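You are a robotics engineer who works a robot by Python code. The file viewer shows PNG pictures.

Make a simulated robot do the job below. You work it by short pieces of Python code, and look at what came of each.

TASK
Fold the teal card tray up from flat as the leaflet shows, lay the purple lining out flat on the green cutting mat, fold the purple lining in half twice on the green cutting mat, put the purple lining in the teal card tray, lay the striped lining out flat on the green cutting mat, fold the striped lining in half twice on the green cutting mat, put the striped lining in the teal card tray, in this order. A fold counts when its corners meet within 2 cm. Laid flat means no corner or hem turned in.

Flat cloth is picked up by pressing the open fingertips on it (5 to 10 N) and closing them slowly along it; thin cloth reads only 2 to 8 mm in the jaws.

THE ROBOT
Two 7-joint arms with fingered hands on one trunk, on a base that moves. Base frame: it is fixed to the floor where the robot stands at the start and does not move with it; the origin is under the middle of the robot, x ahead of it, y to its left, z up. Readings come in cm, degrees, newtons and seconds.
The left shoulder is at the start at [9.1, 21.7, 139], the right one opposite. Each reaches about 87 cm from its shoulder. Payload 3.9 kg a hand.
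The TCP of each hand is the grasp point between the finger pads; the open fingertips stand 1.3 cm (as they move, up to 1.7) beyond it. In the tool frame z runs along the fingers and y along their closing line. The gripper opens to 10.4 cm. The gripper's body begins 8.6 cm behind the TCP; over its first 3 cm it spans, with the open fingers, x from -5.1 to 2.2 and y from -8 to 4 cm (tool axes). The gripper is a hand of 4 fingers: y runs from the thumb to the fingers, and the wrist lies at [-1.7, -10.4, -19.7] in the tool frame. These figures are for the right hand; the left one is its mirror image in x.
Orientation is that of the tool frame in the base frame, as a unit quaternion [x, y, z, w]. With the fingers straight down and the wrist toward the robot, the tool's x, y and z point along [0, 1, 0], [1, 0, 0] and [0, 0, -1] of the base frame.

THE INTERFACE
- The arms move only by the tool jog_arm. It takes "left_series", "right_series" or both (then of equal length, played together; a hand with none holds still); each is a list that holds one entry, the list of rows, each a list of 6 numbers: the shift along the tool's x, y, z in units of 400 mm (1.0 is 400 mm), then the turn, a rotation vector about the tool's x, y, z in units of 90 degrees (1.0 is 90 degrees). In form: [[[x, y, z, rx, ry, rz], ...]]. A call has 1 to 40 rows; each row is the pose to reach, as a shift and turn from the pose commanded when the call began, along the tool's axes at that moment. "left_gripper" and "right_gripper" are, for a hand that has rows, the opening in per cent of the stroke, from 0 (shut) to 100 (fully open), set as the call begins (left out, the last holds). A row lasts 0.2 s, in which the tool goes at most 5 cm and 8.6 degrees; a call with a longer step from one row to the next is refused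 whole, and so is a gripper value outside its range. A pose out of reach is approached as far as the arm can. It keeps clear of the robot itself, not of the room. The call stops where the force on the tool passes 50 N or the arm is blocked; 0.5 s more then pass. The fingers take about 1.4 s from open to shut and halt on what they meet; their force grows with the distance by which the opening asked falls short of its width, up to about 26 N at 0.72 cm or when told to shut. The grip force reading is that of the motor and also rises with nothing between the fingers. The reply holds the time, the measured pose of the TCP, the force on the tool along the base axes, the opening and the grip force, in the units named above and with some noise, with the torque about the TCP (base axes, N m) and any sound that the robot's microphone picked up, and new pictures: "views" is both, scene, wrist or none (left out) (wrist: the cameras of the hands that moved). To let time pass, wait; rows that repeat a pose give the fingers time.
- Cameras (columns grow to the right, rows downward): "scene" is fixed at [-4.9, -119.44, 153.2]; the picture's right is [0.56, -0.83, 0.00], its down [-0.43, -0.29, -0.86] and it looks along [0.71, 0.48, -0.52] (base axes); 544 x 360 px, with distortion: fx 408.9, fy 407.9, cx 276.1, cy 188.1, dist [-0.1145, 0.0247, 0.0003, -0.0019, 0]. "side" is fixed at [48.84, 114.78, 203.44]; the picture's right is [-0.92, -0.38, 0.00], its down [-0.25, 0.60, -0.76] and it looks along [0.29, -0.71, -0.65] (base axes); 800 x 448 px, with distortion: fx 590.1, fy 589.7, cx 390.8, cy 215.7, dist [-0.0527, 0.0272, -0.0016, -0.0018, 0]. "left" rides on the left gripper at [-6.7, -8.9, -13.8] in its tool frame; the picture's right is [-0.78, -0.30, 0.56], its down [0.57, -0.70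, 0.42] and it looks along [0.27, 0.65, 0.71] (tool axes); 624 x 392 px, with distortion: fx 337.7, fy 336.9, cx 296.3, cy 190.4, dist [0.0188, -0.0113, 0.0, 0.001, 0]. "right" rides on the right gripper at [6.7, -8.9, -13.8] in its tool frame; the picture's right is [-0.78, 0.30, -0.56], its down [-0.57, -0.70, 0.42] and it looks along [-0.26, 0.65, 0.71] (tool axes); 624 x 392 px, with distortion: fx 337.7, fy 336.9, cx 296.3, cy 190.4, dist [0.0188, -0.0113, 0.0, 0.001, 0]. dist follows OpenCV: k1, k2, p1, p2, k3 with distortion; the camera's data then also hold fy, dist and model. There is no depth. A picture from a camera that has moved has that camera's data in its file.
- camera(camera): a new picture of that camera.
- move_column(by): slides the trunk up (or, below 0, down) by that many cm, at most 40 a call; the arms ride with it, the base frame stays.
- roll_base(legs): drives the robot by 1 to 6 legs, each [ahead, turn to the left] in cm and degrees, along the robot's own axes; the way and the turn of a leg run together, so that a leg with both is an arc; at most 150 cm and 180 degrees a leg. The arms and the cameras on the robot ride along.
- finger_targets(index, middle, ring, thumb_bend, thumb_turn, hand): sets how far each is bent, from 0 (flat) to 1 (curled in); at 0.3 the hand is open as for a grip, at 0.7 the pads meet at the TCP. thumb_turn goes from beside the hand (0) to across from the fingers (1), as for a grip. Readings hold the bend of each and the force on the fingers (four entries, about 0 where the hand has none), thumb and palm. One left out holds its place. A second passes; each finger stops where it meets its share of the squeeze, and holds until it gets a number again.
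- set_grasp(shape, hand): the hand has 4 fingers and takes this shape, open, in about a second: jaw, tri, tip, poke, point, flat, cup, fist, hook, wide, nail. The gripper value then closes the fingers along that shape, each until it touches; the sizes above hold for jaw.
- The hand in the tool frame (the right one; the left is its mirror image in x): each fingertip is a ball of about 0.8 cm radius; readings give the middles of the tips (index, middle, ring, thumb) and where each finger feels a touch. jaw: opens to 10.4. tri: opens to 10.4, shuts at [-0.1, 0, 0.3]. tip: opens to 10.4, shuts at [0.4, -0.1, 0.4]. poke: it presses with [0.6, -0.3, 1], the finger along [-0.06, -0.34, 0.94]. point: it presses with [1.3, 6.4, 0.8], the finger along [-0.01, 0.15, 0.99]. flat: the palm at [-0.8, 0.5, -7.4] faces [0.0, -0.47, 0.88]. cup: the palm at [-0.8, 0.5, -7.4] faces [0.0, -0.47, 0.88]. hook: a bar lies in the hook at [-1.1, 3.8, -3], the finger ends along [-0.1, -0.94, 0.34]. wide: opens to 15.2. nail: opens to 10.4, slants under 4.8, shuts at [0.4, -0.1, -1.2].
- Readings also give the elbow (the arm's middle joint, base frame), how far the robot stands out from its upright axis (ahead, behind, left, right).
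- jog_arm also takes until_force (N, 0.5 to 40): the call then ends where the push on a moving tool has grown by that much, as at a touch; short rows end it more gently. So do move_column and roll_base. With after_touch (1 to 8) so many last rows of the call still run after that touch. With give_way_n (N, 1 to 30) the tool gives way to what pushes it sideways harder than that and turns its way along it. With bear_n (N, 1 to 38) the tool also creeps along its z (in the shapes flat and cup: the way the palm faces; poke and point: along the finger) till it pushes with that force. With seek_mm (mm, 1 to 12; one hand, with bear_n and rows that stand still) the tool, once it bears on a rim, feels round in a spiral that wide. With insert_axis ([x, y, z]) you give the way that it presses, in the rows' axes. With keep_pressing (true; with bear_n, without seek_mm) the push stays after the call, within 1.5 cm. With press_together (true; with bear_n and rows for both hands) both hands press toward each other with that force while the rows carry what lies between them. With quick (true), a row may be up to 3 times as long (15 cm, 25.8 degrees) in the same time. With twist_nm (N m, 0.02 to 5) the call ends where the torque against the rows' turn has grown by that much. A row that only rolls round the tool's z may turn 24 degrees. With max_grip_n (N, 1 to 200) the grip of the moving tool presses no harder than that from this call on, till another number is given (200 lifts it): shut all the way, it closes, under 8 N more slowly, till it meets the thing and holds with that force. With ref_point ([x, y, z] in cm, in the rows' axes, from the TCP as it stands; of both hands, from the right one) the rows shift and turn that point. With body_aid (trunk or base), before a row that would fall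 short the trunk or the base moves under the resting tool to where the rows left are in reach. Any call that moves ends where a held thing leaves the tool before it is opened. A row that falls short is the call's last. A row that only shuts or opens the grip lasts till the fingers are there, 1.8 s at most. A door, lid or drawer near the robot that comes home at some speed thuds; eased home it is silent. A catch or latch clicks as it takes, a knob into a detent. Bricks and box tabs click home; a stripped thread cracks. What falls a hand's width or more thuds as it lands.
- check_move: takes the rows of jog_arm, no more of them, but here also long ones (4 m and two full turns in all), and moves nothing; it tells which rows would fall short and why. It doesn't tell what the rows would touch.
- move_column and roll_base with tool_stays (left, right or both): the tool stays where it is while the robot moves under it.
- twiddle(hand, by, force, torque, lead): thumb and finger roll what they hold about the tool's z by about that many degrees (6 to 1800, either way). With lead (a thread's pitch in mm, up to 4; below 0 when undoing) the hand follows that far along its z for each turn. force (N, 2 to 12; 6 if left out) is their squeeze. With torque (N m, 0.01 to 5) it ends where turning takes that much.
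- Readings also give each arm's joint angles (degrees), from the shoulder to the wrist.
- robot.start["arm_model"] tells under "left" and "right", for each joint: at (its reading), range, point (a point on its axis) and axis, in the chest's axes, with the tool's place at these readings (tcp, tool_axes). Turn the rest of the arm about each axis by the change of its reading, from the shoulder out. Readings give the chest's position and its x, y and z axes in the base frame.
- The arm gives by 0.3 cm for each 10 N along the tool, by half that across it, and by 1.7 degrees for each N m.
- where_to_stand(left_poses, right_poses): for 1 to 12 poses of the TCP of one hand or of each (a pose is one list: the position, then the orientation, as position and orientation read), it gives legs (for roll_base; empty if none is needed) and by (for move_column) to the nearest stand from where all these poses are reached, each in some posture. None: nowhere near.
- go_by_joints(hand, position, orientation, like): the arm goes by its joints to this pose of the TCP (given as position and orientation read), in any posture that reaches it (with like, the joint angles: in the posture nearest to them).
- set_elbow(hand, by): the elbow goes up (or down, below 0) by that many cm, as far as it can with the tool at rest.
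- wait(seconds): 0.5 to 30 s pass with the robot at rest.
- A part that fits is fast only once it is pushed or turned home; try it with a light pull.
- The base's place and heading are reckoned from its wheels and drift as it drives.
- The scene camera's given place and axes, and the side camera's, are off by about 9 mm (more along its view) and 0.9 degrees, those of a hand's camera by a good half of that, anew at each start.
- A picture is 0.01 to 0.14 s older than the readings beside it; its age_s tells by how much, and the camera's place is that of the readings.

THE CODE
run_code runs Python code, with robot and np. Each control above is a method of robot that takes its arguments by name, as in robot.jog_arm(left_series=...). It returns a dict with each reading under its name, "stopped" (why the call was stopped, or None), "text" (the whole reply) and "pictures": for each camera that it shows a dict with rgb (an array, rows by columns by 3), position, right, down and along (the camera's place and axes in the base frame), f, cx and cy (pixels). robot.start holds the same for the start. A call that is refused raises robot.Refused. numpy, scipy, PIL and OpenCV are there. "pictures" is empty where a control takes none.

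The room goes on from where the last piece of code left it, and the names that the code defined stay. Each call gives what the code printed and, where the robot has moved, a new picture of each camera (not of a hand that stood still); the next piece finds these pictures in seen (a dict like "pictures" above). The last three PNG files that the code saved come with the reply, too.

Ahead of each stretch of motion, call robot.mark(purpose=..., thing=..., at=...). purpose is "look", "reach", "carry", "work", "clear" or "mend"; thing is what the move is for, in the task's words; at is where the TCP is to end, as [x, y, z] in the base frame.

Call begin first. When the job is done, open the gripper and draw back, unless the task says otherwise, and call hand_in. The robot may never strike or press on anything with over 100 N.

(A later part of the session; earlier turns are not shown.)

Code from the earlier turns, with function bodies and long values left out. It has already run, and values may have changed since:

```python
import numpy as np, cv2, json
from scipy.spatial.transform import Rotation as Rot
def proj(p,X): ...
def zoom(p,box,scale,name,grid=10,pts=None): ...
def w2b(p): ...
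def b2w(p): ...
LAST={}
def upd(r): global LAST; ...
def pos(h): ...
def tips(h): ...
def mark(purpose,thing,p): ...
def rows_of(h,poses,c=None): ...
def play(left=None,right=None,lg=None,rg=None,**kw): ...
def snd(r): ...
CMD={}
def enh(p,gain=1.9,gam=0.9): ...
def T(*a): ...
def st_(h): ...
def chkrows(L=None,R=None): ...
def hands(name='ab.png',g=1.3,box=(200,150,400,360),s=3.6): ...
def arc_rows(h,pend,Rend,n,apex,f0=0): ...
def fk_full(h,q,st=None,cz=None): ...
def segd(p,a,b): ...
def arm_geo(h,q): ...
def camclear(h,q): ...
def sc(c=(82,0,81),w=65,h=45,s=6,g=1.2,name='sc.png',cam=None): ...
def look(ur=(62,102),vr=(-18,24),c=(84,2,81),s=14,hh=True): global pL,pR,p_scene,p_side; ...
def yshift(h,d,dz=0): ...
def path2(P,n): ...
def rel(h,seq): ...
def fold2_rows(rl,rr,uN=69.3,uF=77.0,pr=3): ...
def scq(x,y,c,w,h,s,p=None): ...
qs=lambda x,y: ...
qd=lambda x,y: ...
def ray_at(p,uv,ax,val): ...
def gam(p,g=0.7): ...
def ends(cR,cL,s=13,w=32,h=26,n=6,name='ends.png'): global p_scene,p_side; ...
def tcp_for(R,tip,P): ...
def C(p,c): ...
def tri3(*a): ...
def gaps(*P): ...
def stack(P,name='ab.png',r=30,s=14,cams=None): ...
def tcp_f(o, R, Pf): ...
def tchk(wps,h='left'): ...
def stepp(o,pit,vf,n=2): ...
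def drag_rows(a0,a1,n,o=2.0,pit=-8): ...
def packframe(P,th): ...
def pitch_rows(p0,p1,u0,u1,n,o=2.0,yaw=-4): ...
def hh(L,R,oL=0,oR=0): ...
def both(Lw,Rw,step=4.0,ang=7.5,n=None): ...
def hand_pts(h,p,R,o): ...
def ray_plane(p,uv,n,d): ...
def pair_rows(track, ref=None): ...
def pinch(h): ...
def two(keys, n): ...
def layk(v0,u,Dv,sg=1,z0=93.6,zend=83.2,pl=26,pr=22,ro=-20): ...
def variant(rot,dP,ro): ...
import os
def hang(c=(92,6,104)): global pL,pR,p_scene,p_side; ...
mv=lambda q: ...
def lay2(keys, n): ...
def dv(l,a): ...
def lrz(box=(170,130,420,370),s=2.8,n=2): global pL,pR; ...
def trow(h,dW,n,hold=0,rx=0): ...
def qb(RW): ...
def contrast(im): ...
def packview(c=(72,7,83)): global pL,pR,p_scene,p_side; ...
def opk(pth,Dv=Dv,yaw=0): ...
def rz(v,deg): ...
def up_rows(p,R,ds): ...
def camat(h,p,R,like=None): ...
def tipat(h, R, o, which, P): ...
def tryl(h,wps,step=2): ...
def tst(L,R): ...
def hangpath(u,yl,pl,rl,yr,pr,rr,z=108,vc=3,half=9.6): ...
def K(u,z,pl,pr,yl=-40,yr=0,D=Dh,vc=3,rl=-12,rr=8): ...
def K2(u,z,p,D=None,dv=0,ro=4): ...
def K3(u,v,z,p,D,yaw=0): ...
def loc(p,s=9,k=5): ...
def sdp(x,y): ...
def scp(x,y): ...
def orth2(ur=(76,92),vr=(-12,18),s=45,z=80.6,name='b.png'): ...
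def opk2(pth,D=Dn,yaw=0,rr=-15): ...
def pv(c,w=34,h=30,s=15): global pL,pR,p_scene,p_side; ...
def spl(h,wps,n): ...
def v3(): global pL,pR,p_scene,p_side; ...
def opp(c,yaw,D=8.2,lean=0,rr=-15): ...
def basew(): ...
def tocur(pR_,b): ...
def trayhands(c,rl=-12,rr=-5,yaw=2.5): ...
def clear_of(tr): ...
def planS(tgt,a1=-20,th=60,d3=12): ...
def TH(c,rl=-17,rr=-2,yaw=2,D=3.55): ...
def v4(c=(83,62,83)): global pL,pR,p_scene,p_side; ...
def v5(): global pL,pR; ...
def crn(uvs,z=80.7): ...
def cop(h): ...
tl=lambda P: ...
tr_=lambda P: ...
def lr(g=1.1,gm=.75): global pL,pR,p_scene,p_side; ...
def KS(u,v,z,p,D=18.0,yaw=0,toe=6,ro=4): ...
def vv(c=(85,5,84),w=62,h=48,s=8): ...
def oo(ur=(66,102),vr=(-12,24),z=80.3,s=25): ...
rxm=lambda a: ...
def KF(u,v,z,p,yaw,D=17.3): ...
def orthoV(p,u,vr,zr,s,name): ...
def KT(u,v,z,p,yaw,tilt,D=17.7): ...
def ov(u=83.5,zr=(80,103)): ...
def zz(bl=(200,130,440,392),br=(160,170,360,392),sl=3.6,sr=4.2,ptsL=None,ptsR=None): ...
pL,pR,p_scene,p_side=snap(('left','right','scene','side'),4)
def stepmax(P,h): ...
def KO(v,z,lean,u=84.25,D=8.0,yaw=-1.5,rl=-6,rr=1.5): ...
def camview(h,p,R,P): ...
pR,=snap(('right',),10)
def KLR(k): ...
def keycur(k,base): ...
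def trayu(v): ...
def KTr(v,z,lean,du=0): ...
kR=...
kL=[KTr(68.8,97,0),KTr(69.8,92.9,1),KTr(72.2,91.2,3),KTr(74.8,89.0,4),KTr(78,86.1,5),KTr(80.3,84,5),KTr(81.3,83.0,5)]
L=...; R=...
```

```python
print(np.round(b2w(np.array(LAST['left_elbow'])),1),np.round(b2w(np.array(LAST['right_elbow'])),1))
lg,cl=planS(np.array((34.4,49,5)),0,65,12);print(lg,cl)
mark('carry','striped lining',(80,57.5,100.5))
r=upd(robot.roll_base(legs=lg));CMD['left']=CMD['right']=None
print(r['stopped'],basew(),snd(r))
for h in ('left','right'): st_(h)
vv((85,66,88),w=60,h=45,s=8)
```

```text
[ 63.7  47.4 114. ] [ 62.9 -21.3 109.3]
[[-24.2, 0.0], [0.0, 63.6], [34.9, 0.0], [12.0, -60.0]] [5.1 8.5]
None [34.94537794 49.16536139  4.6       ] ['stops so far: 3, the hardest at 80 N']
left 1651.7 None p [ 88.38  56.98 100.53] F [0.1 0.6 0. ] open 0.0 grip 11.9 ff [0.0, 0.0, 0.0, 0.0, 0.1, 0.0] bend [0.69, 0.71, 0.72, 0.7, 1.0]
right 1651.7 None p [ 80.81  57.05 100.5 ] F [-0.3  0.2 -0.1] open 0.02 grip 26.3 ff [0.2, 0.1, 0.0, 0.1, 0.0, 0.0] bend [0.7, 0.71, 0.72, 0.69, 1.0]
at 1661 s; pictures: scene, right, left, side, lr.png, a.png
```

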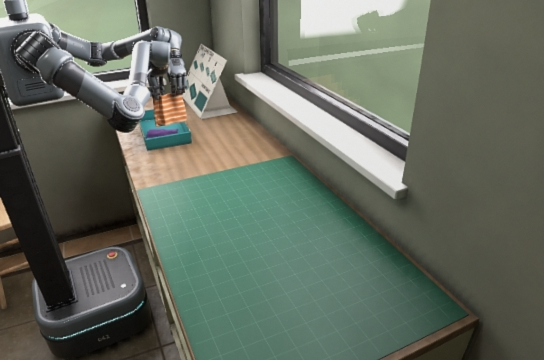

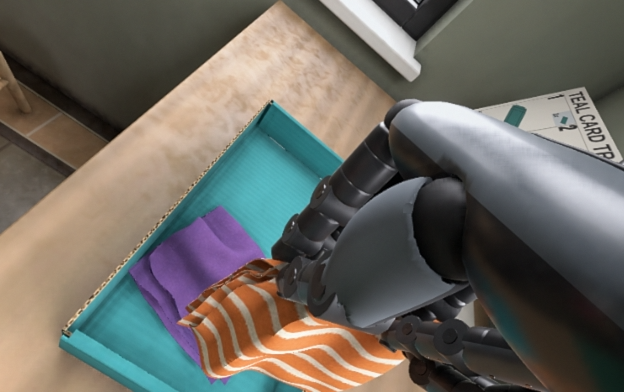

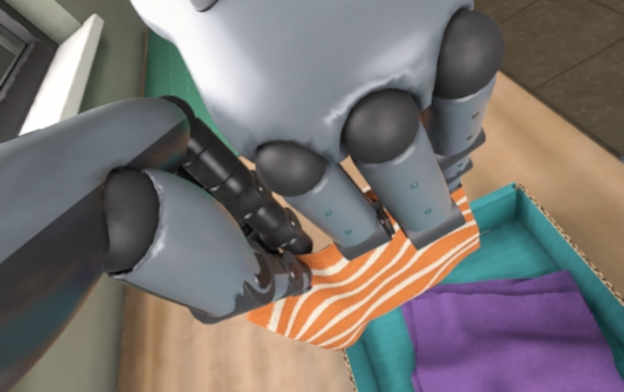

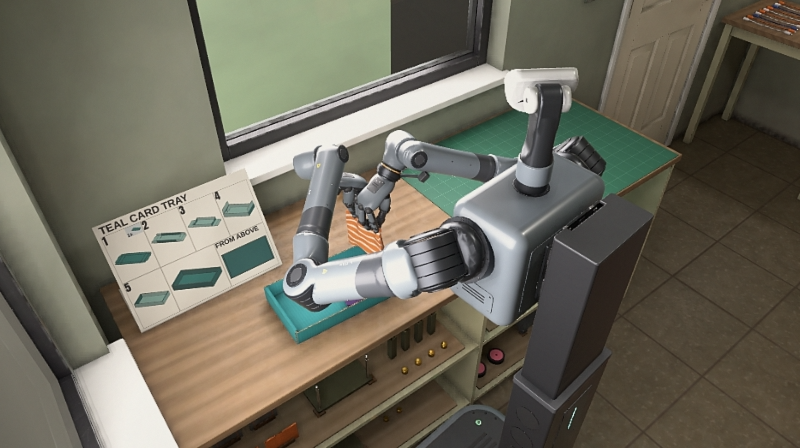

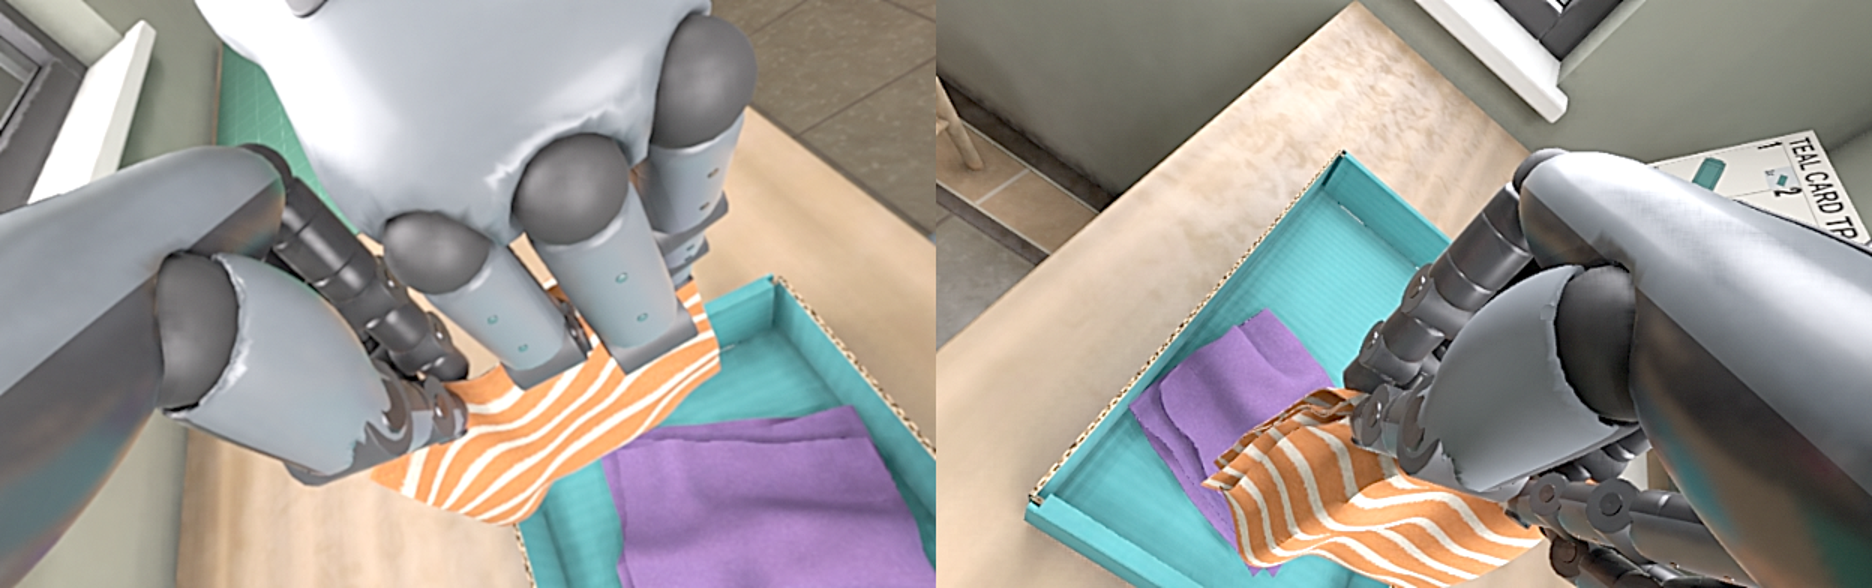

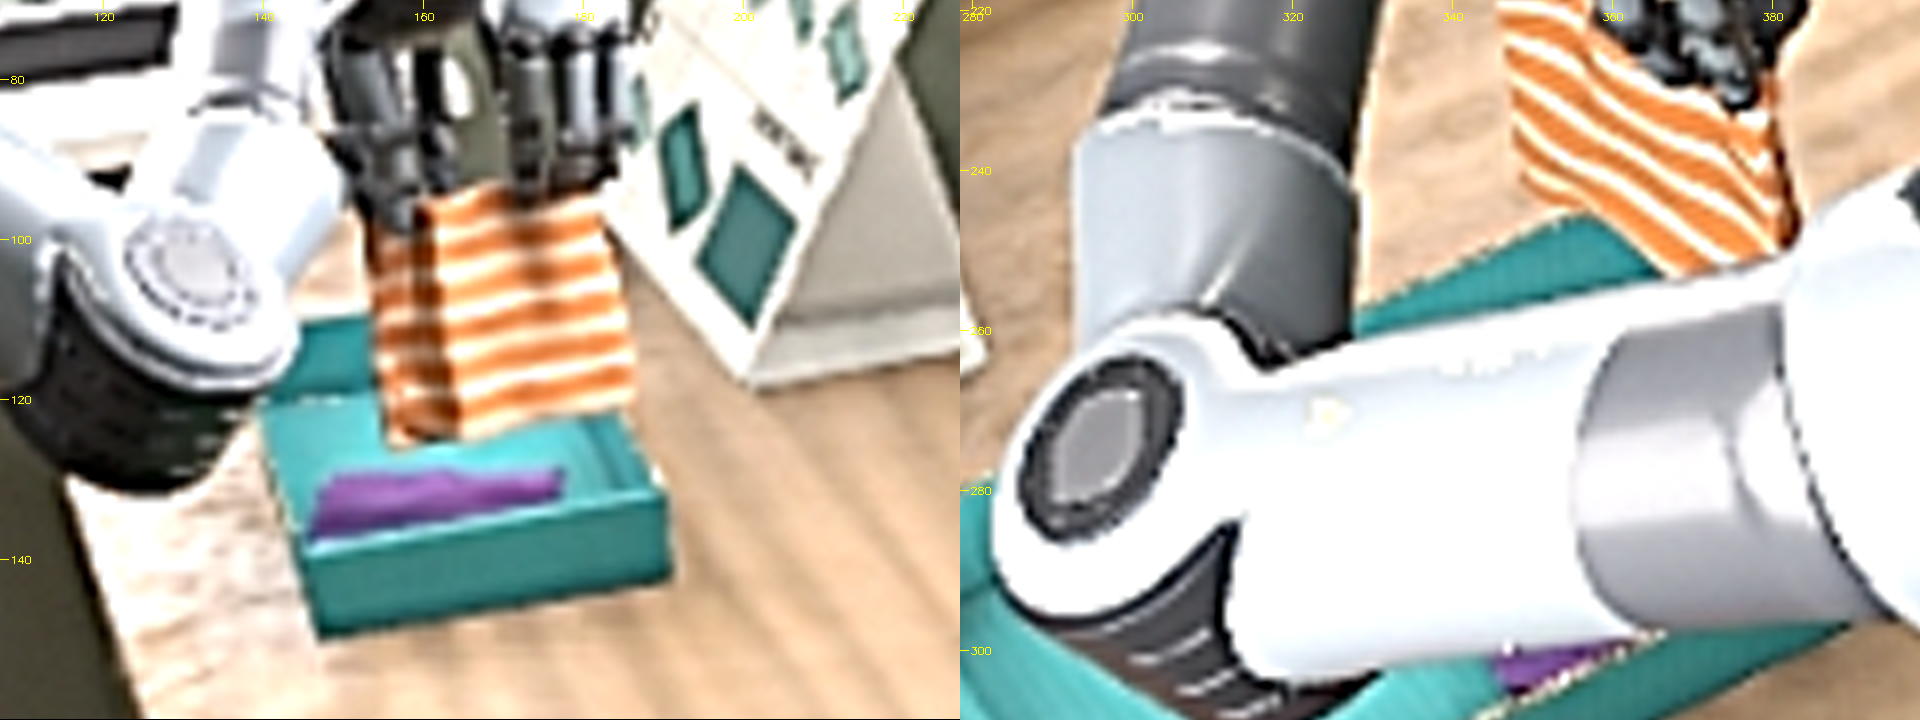

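```python
oo((68,100),(46,90),84.9,20);os.rename('o.png','o1.png')
oo((68,100),(46,90),80.6,20)
zz((300,180,500,360),(165,245,295,375),5,7.5)
print('near-left top',ray_at(pR,(272,101),2,84.9),'near-right top',ray_at(pR,(63,332),2,84.9),ray_at(pL,(518,184),2,84.9),T((pR,(63,332)),(pL,(518,184))))
```

```text
near-left top [75.6 86.4 84.9] near-right top [73.1 51.7 84.9] [72.6 52.2 84.9] (array([72.8, 51.9, 84.5]), array([[-2.3, -3.7],
       [-4.2,  0.8]]))
at 1661 s; pictures: o1.png, o.png, hb.png
```

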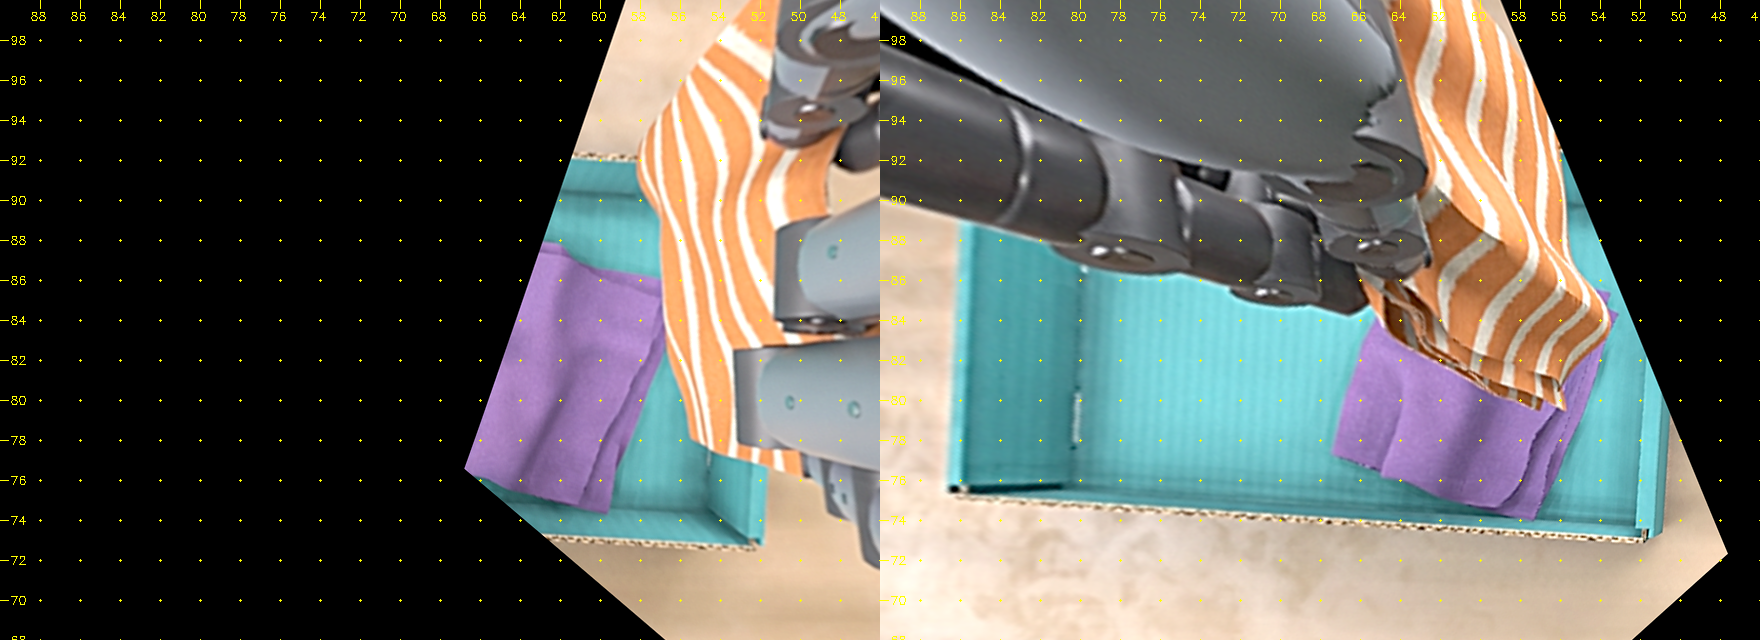

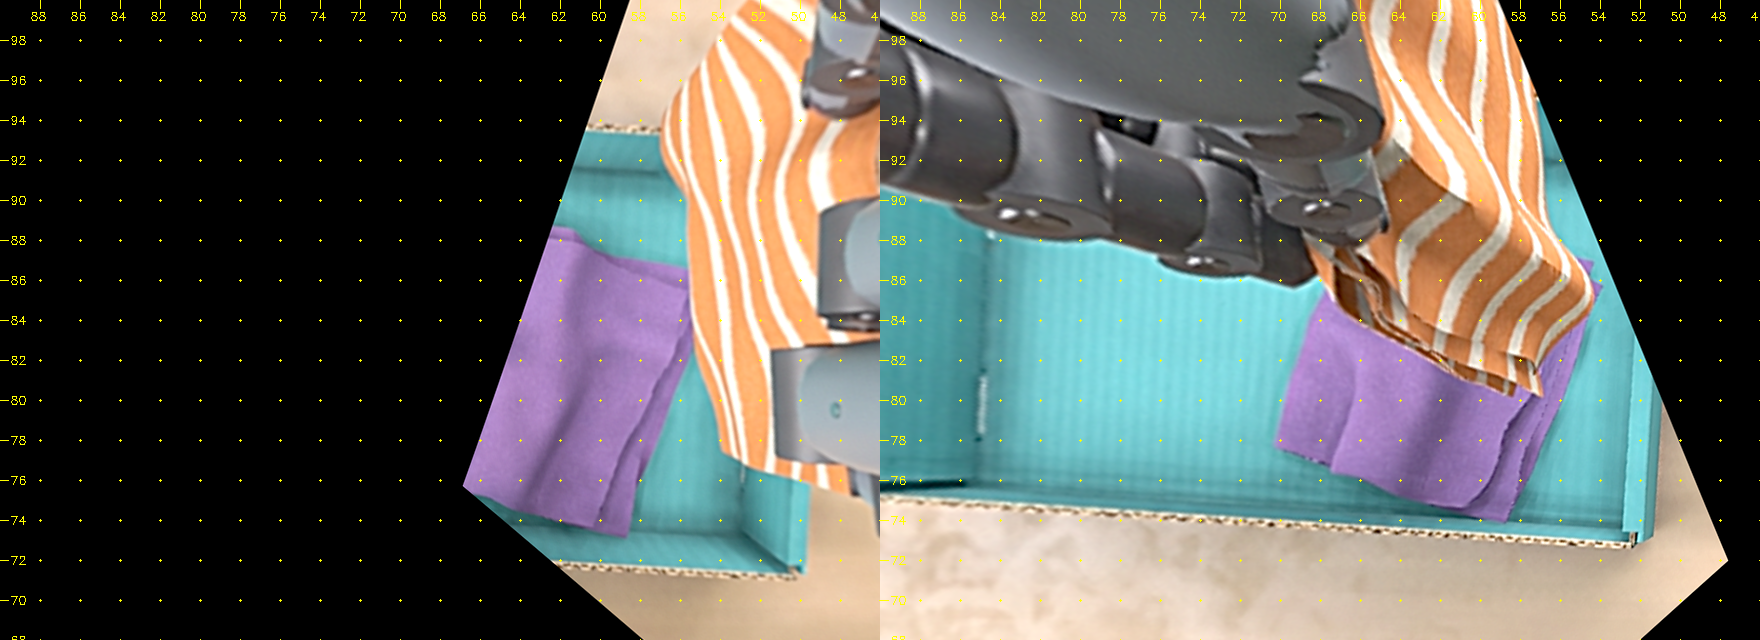

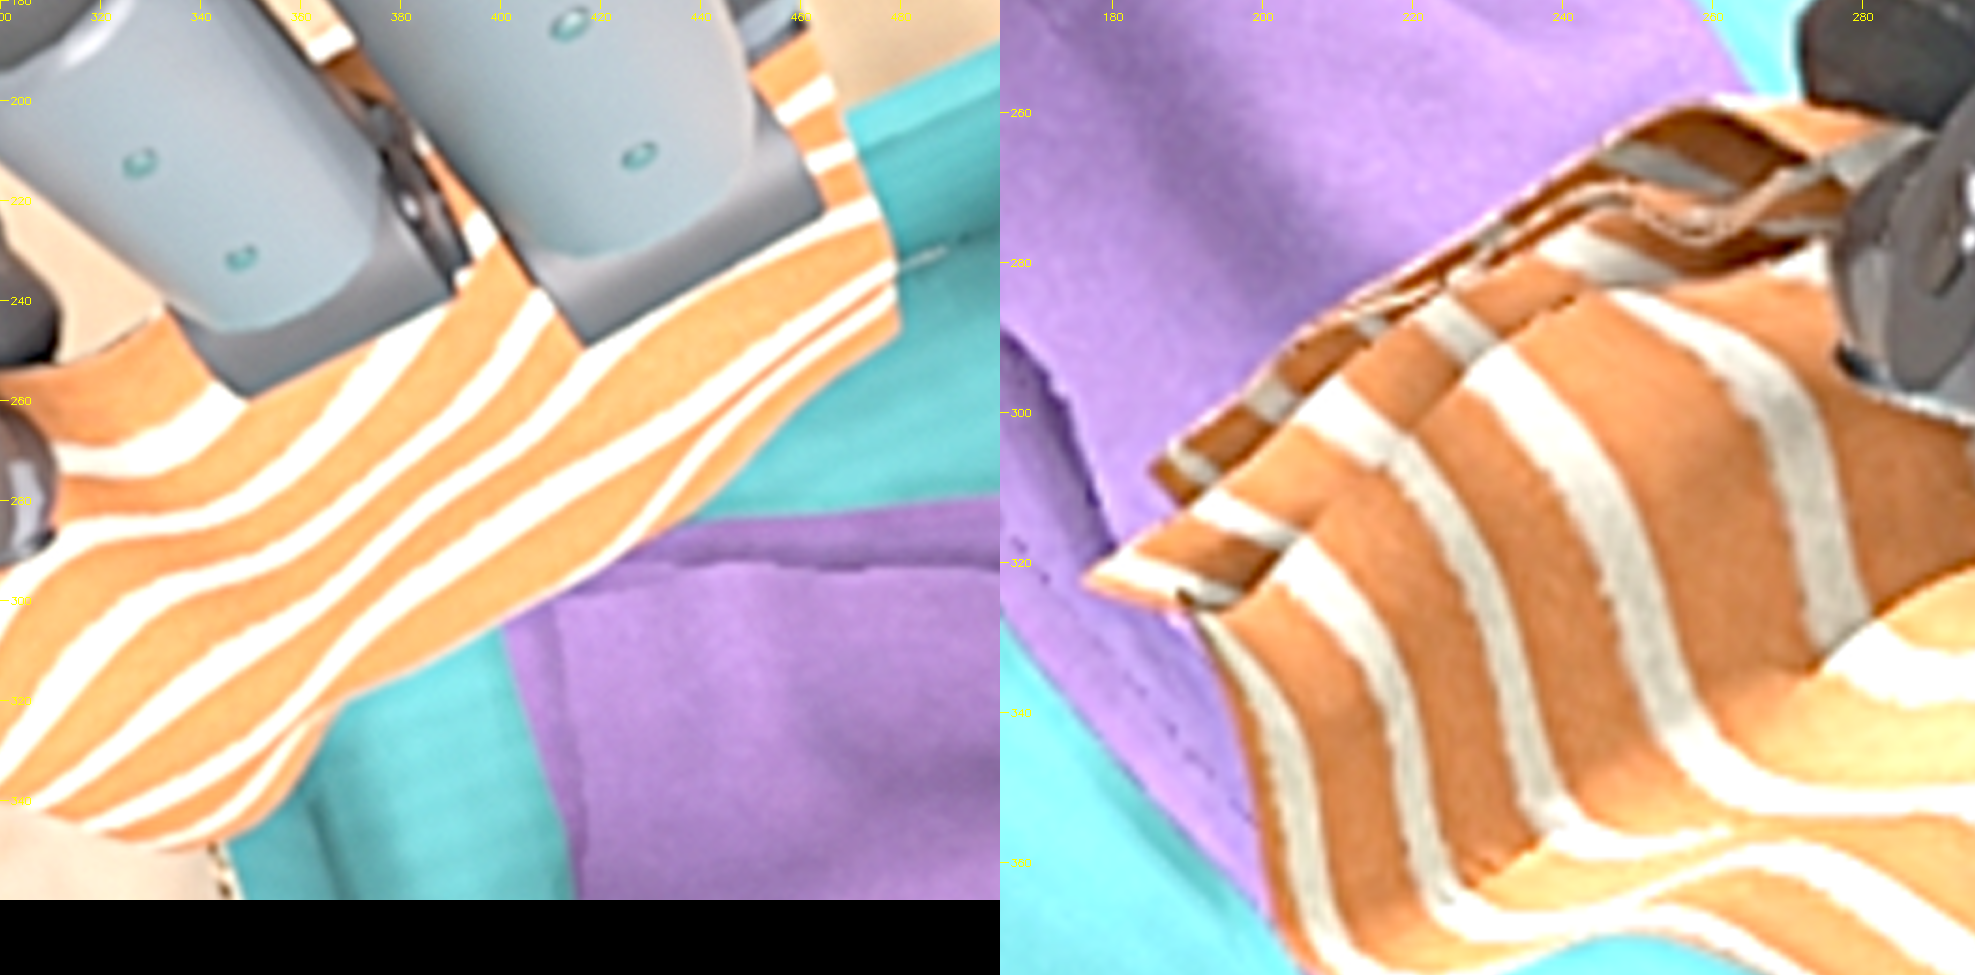

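```python
print('left half near',T((pL,(480,245)),(pR,(185,307.5))),pos('right'))
zoom(gam(enh(p_scene,1.3),.9),(146,84,194,132),18,'z.png',4,[np.ravel(proj(p_scene,w2b(list(t)))) for t in list(tips('right'))+list(tips('left'))])
print('right half',T((p_scene,(155.6,126.2)),(pR,(175.5,322.5))))
for z in (87,87.5,88,88.5,89): print(z,ray_at(pR,(175.5,322.5),2,z),ray_at(pR,(185,307.5),2,z),ray_at(pR,(189,324),2,z))
```

```text
left half near (array([78.8, 56.3, 87.7]), array([[-4.9,  0.3],
       [-2.4, -3.5]])) [ 80.80637815  57.04812487 100.5       ]
right half (array([78.3, 54.8, 88.4]), array([[ 1.4, -0.4],
       [-6.9, -4.4]]))
87 [79.1 55.1 87. ] [79.2 56.4 87. ] [80.1 55.5 87. ]
87.5 [79.  55.  87.5] [79.1 56.2 87.5] [80.  55.4 87.5]
88 [79.  54.9 88. ] [79.  56.1 88. ] [79.9 55.2 88. ]
88.5 [78.9 54.7 88.5] [78.9 55.9 88.5] [79.8 55.1 88.5]
89 [78.8 54.6 89. ] [78.8 55.8 89. ] [79.7 54.9 89. ]
at 1661 s; pictures: z.png
```

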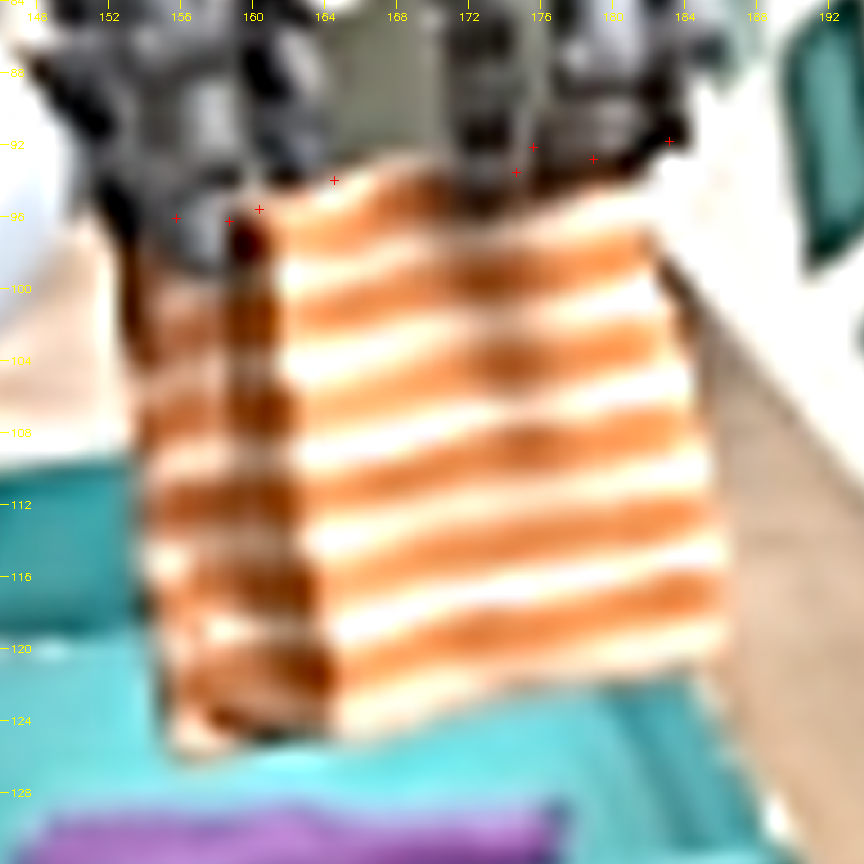

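```python
def KTr(s,z,lean,um=83.4,D=8.0,dy=0):
    # s along the tray's long axis (v at u=83.6), um across (u at v=77)
    c=np.array((83.6,77.0))+Rot.from_euler('z',-4.3,degrees=True).apply((um-83.6,s-77,0))[:2]
    return KO(c[1],z,lean,u=c[0],yaw=-4.3+dy,D=D)
ks=[KTr(63,99.2,0),KTr(67.6,96.4,0.5)]
Lx,Rx=lay2(ks+[KTr(69,93.6,1.5),KTr(71.6,91.6,3),KTr(74.3,89.3,4),KTr(77.6,86.3,5),KTr(80,84.1,5),KTr(81.0,83.0,5)],36);tst(Lx,Rx)
L,R=lay2(ks,11);tst(L,R);assert chkrows(L,R)
mark('carry','striped lining',R[-1][0])
play(L,R)
for h in ('left','right'): st_(h)
vv((84,70,86),w=40,h=30,s=12);oo((70,98),(56,90),83.6,26)
```

```text
36 [] (1.1, 7, 32) 8.0
11 [] (1.1, 7, 32) 8.0
  > stops so far: 3, the hardest at 80 N
left 1669.2 None p [86.71 67.43 96.42] F [-2.2 -0.7  0.3] open 0.0 grip 26.1 ff [0.0, 0.0, 0.1, 0.0, 0.0, 0.0] bend [0.68, 0.71, 0.72, 0.7, 1.0]
right 1669.2 None p [78.48 68.01 96.44] F [2.9 1.7 0.5] open 0.02 grip 25.3 ff [0.0, 0.0, 0.1, 0.0, 0.0, 0.1] bend [0.7, 0.71, 0.71, 0.69, 1.0]
at 1670 s; pictures: scene, right, left, side, lr.png, a.png, o.png
```

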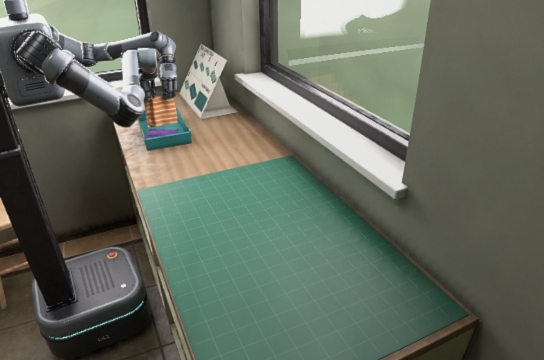

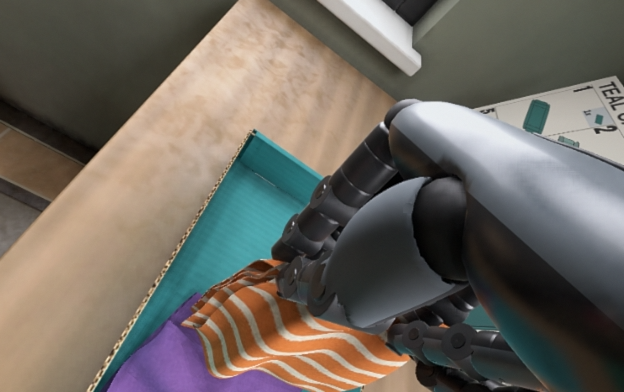

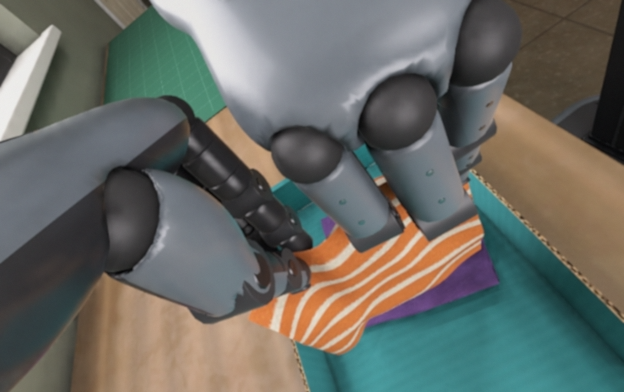

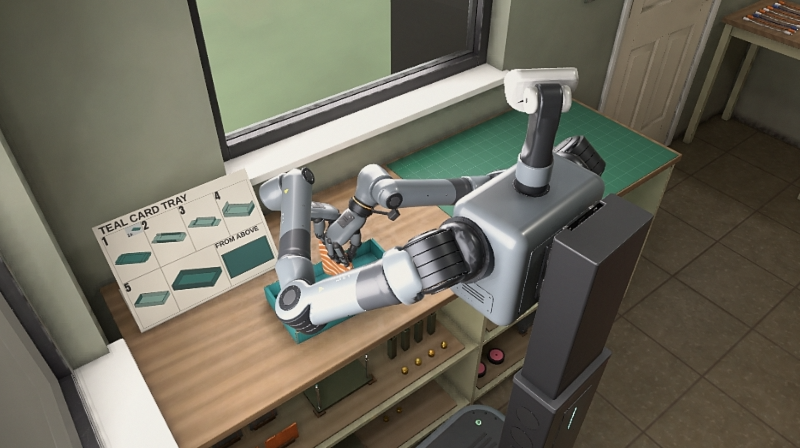

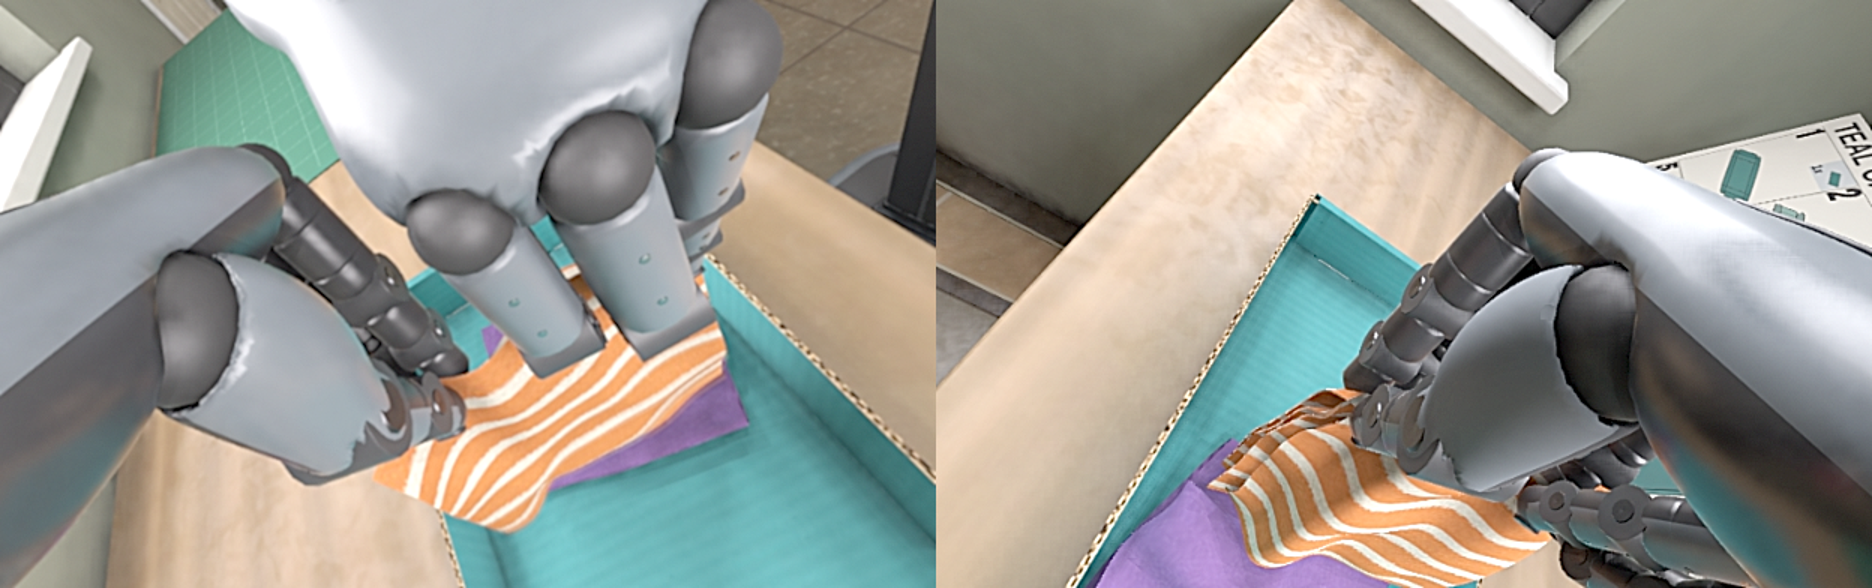

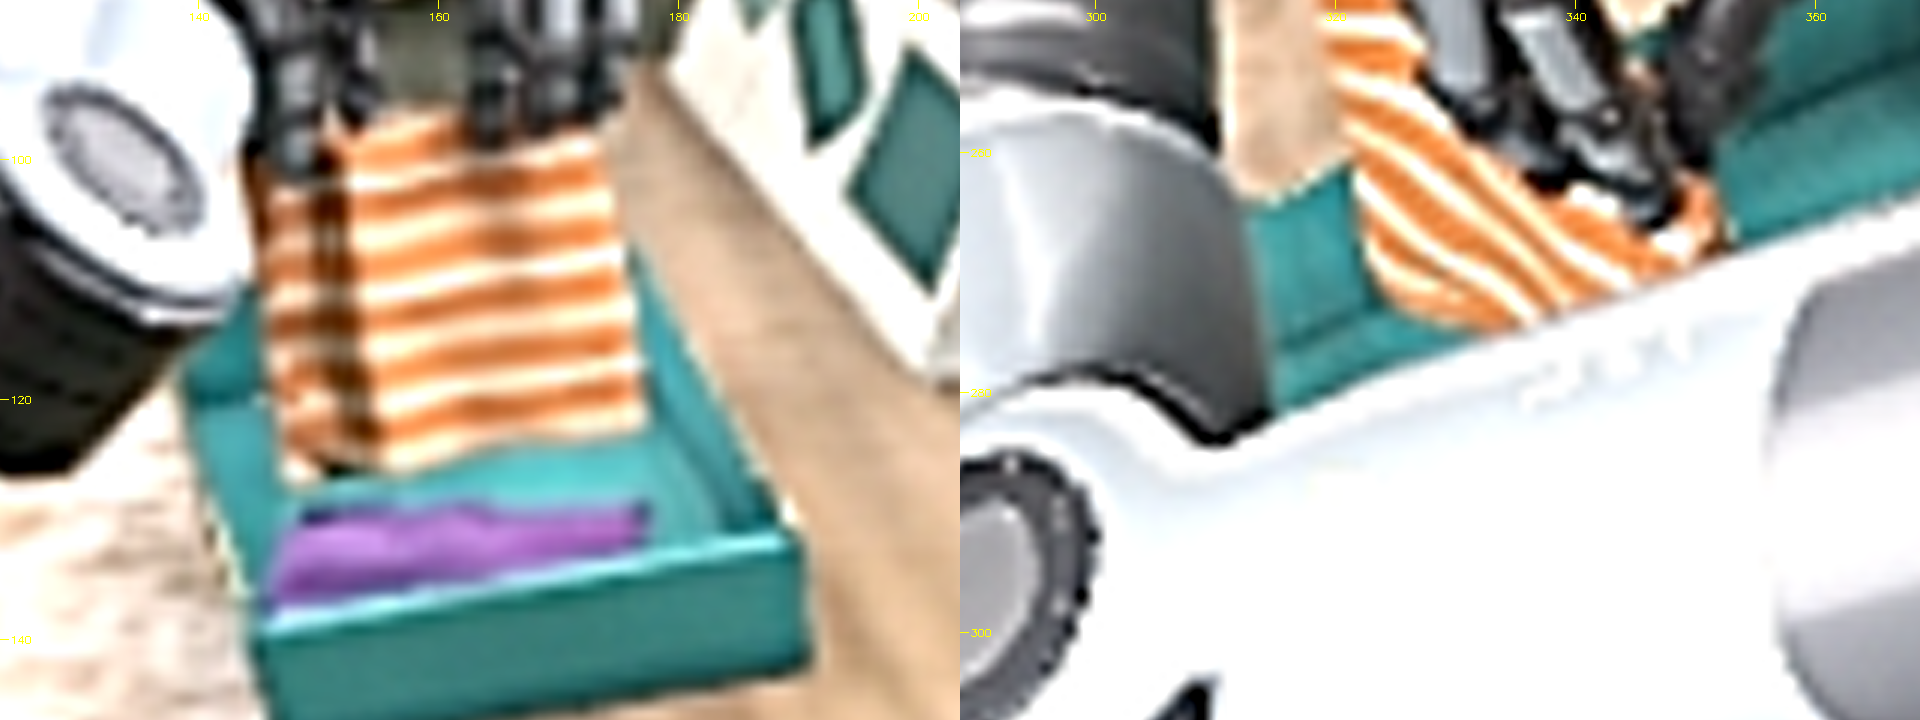

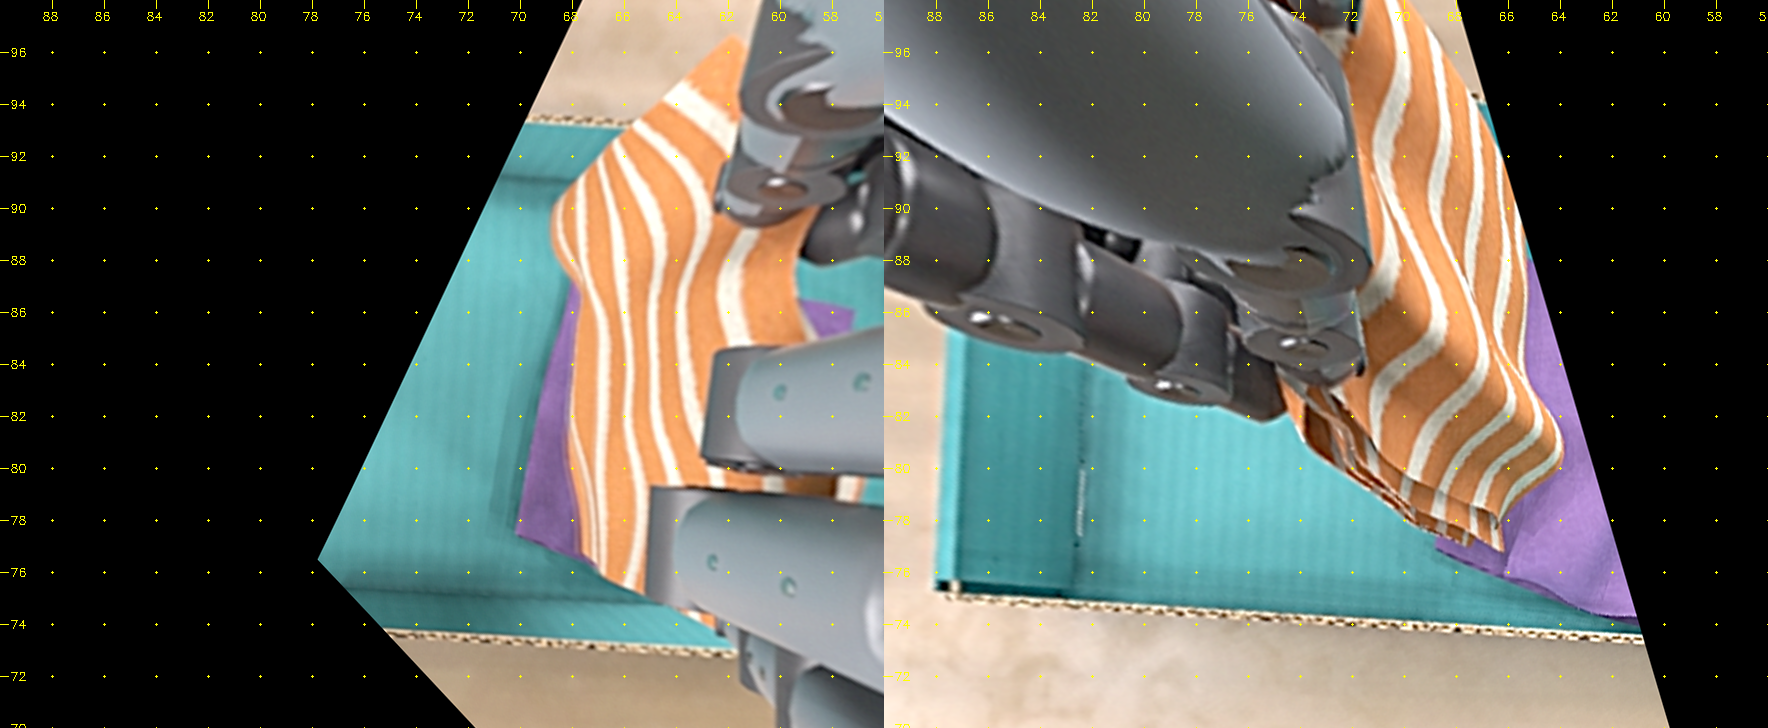

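```python
zz((400,170,624,392),(150,110,340,330),4,4.4)
print('purple NL',T((pL,(498.5,284)),(pR,(196.5,293))))
for uv in [(254,130),(251,134),(321,177),(316,181)]: print(uv,ray_at(pR,uv,2,84.9))
for uv in [(245,166),(275,186),(300,204)]: print('floor',uv,ray_at(pR,uv,2,80.3))
print('far wall',ray_at(pL,(305,390),2,84.9),ray_at(pL,(295,345),2,84.9),'near',ray_at(pL,(620,318),2,84.9),ray_at(pL,(480,176),2,84.9))
```

```text
purple NL (array([77.3, 69.6, 81.3]), array([[-2.3,  0. ],
       [-0.9, -1.5]]))
(254, 130) [75.2 86.5 84.9]
(251, 134) [75.1 85.7 84.9]
(321, 177) [84.4 86.  84.9]
(316, 181) [83.9 85.  84.9]
floor (245, 166) [76.8 85.4 80.3]
floor (275, 186) [81.1 85.2 80.3]
floor (300, 204) [84.9 84.8 80.3]
far wall [93.1 69.9 84.9] [92.6 66.8 84.9] near [74.2 75.1 84.9] [73.3 63.4 84.9]
at 1670 s; pictures: hb.png
```

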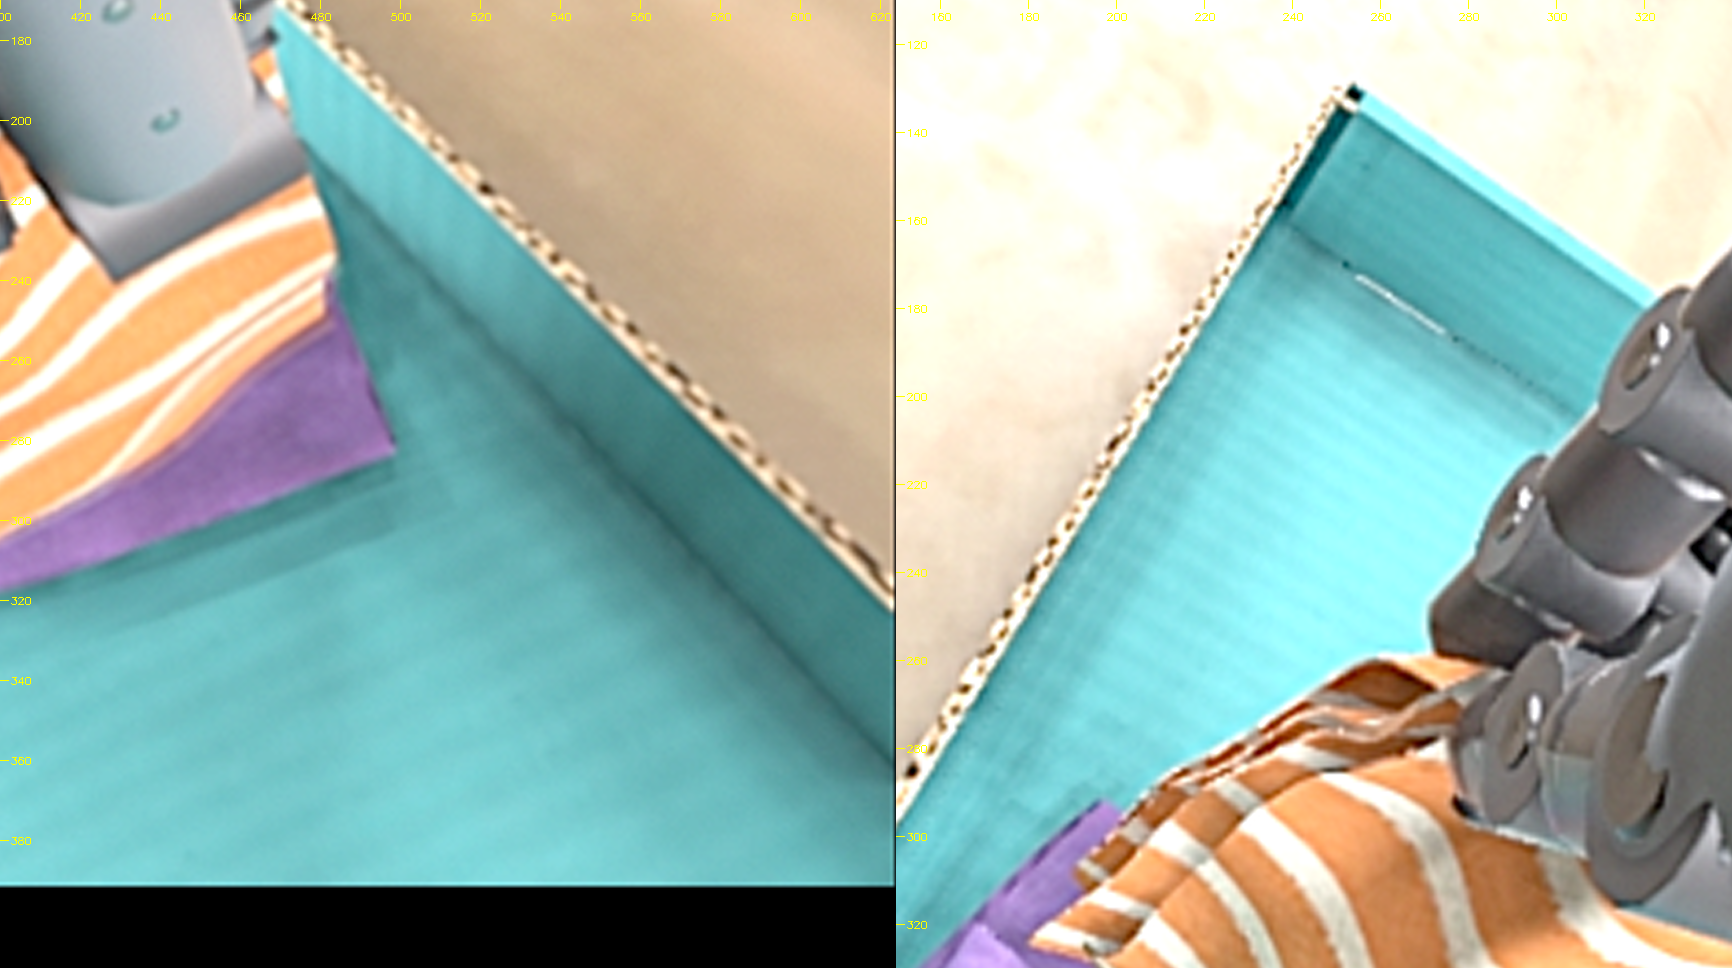

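```python
ks=[KTr(68.8,93.1,1.5,83.5,7.85),KTr(71.4,91.3,3,83.5,7.8),KTr(74.0,89.1,4,83.5,7.8),KTr(77.4,86.2,5,83.5,7.8),KTr(79.8,84.0,5.5,83.5,7.8),KTr(80.8,83.0,5.5,83.5,7.8)]
L,R=lay2(ks,22);tst(L,R);assert chkrows(L,R)
mark('carry','striped lining',R[-1][0])
play(L[:15],R[:15]);Lrest,Rrest=L[15:],R[15:]
for h in ('left','right'): st_(h)
vv((84,74,84),w=36,h=27,s=13);zz((230,170,624,392),(150,140,440,392),2.6,3.4)
```

```text
22 [] (1.3, 7, 32) 8.2
  > stops so far: 3, the hardest at 80 N
left 1673.2 None p [87.38 76.43 86.77] F [-1.  -0.   0.4] open 0.0 grip 12.2 ff [0.0, 0.1, 0.1, 0.0, 0.1, 0.0] bend [0.69, 0.71, 0.72, 0.7, 1.0]
right 1673.2 None p [79.57 77.18 86.73] F [-0.2  0.2 -0.1] open 0.02 grip 26.2 ff [0.0, 0.1, 0.0, 0.0, 0.0, 0.0] bend [0.7, 0.71, 0.72, 0.69, 1.0]
at 1675 s; pictures: scene, right, left, side, lr.png, a.png
```

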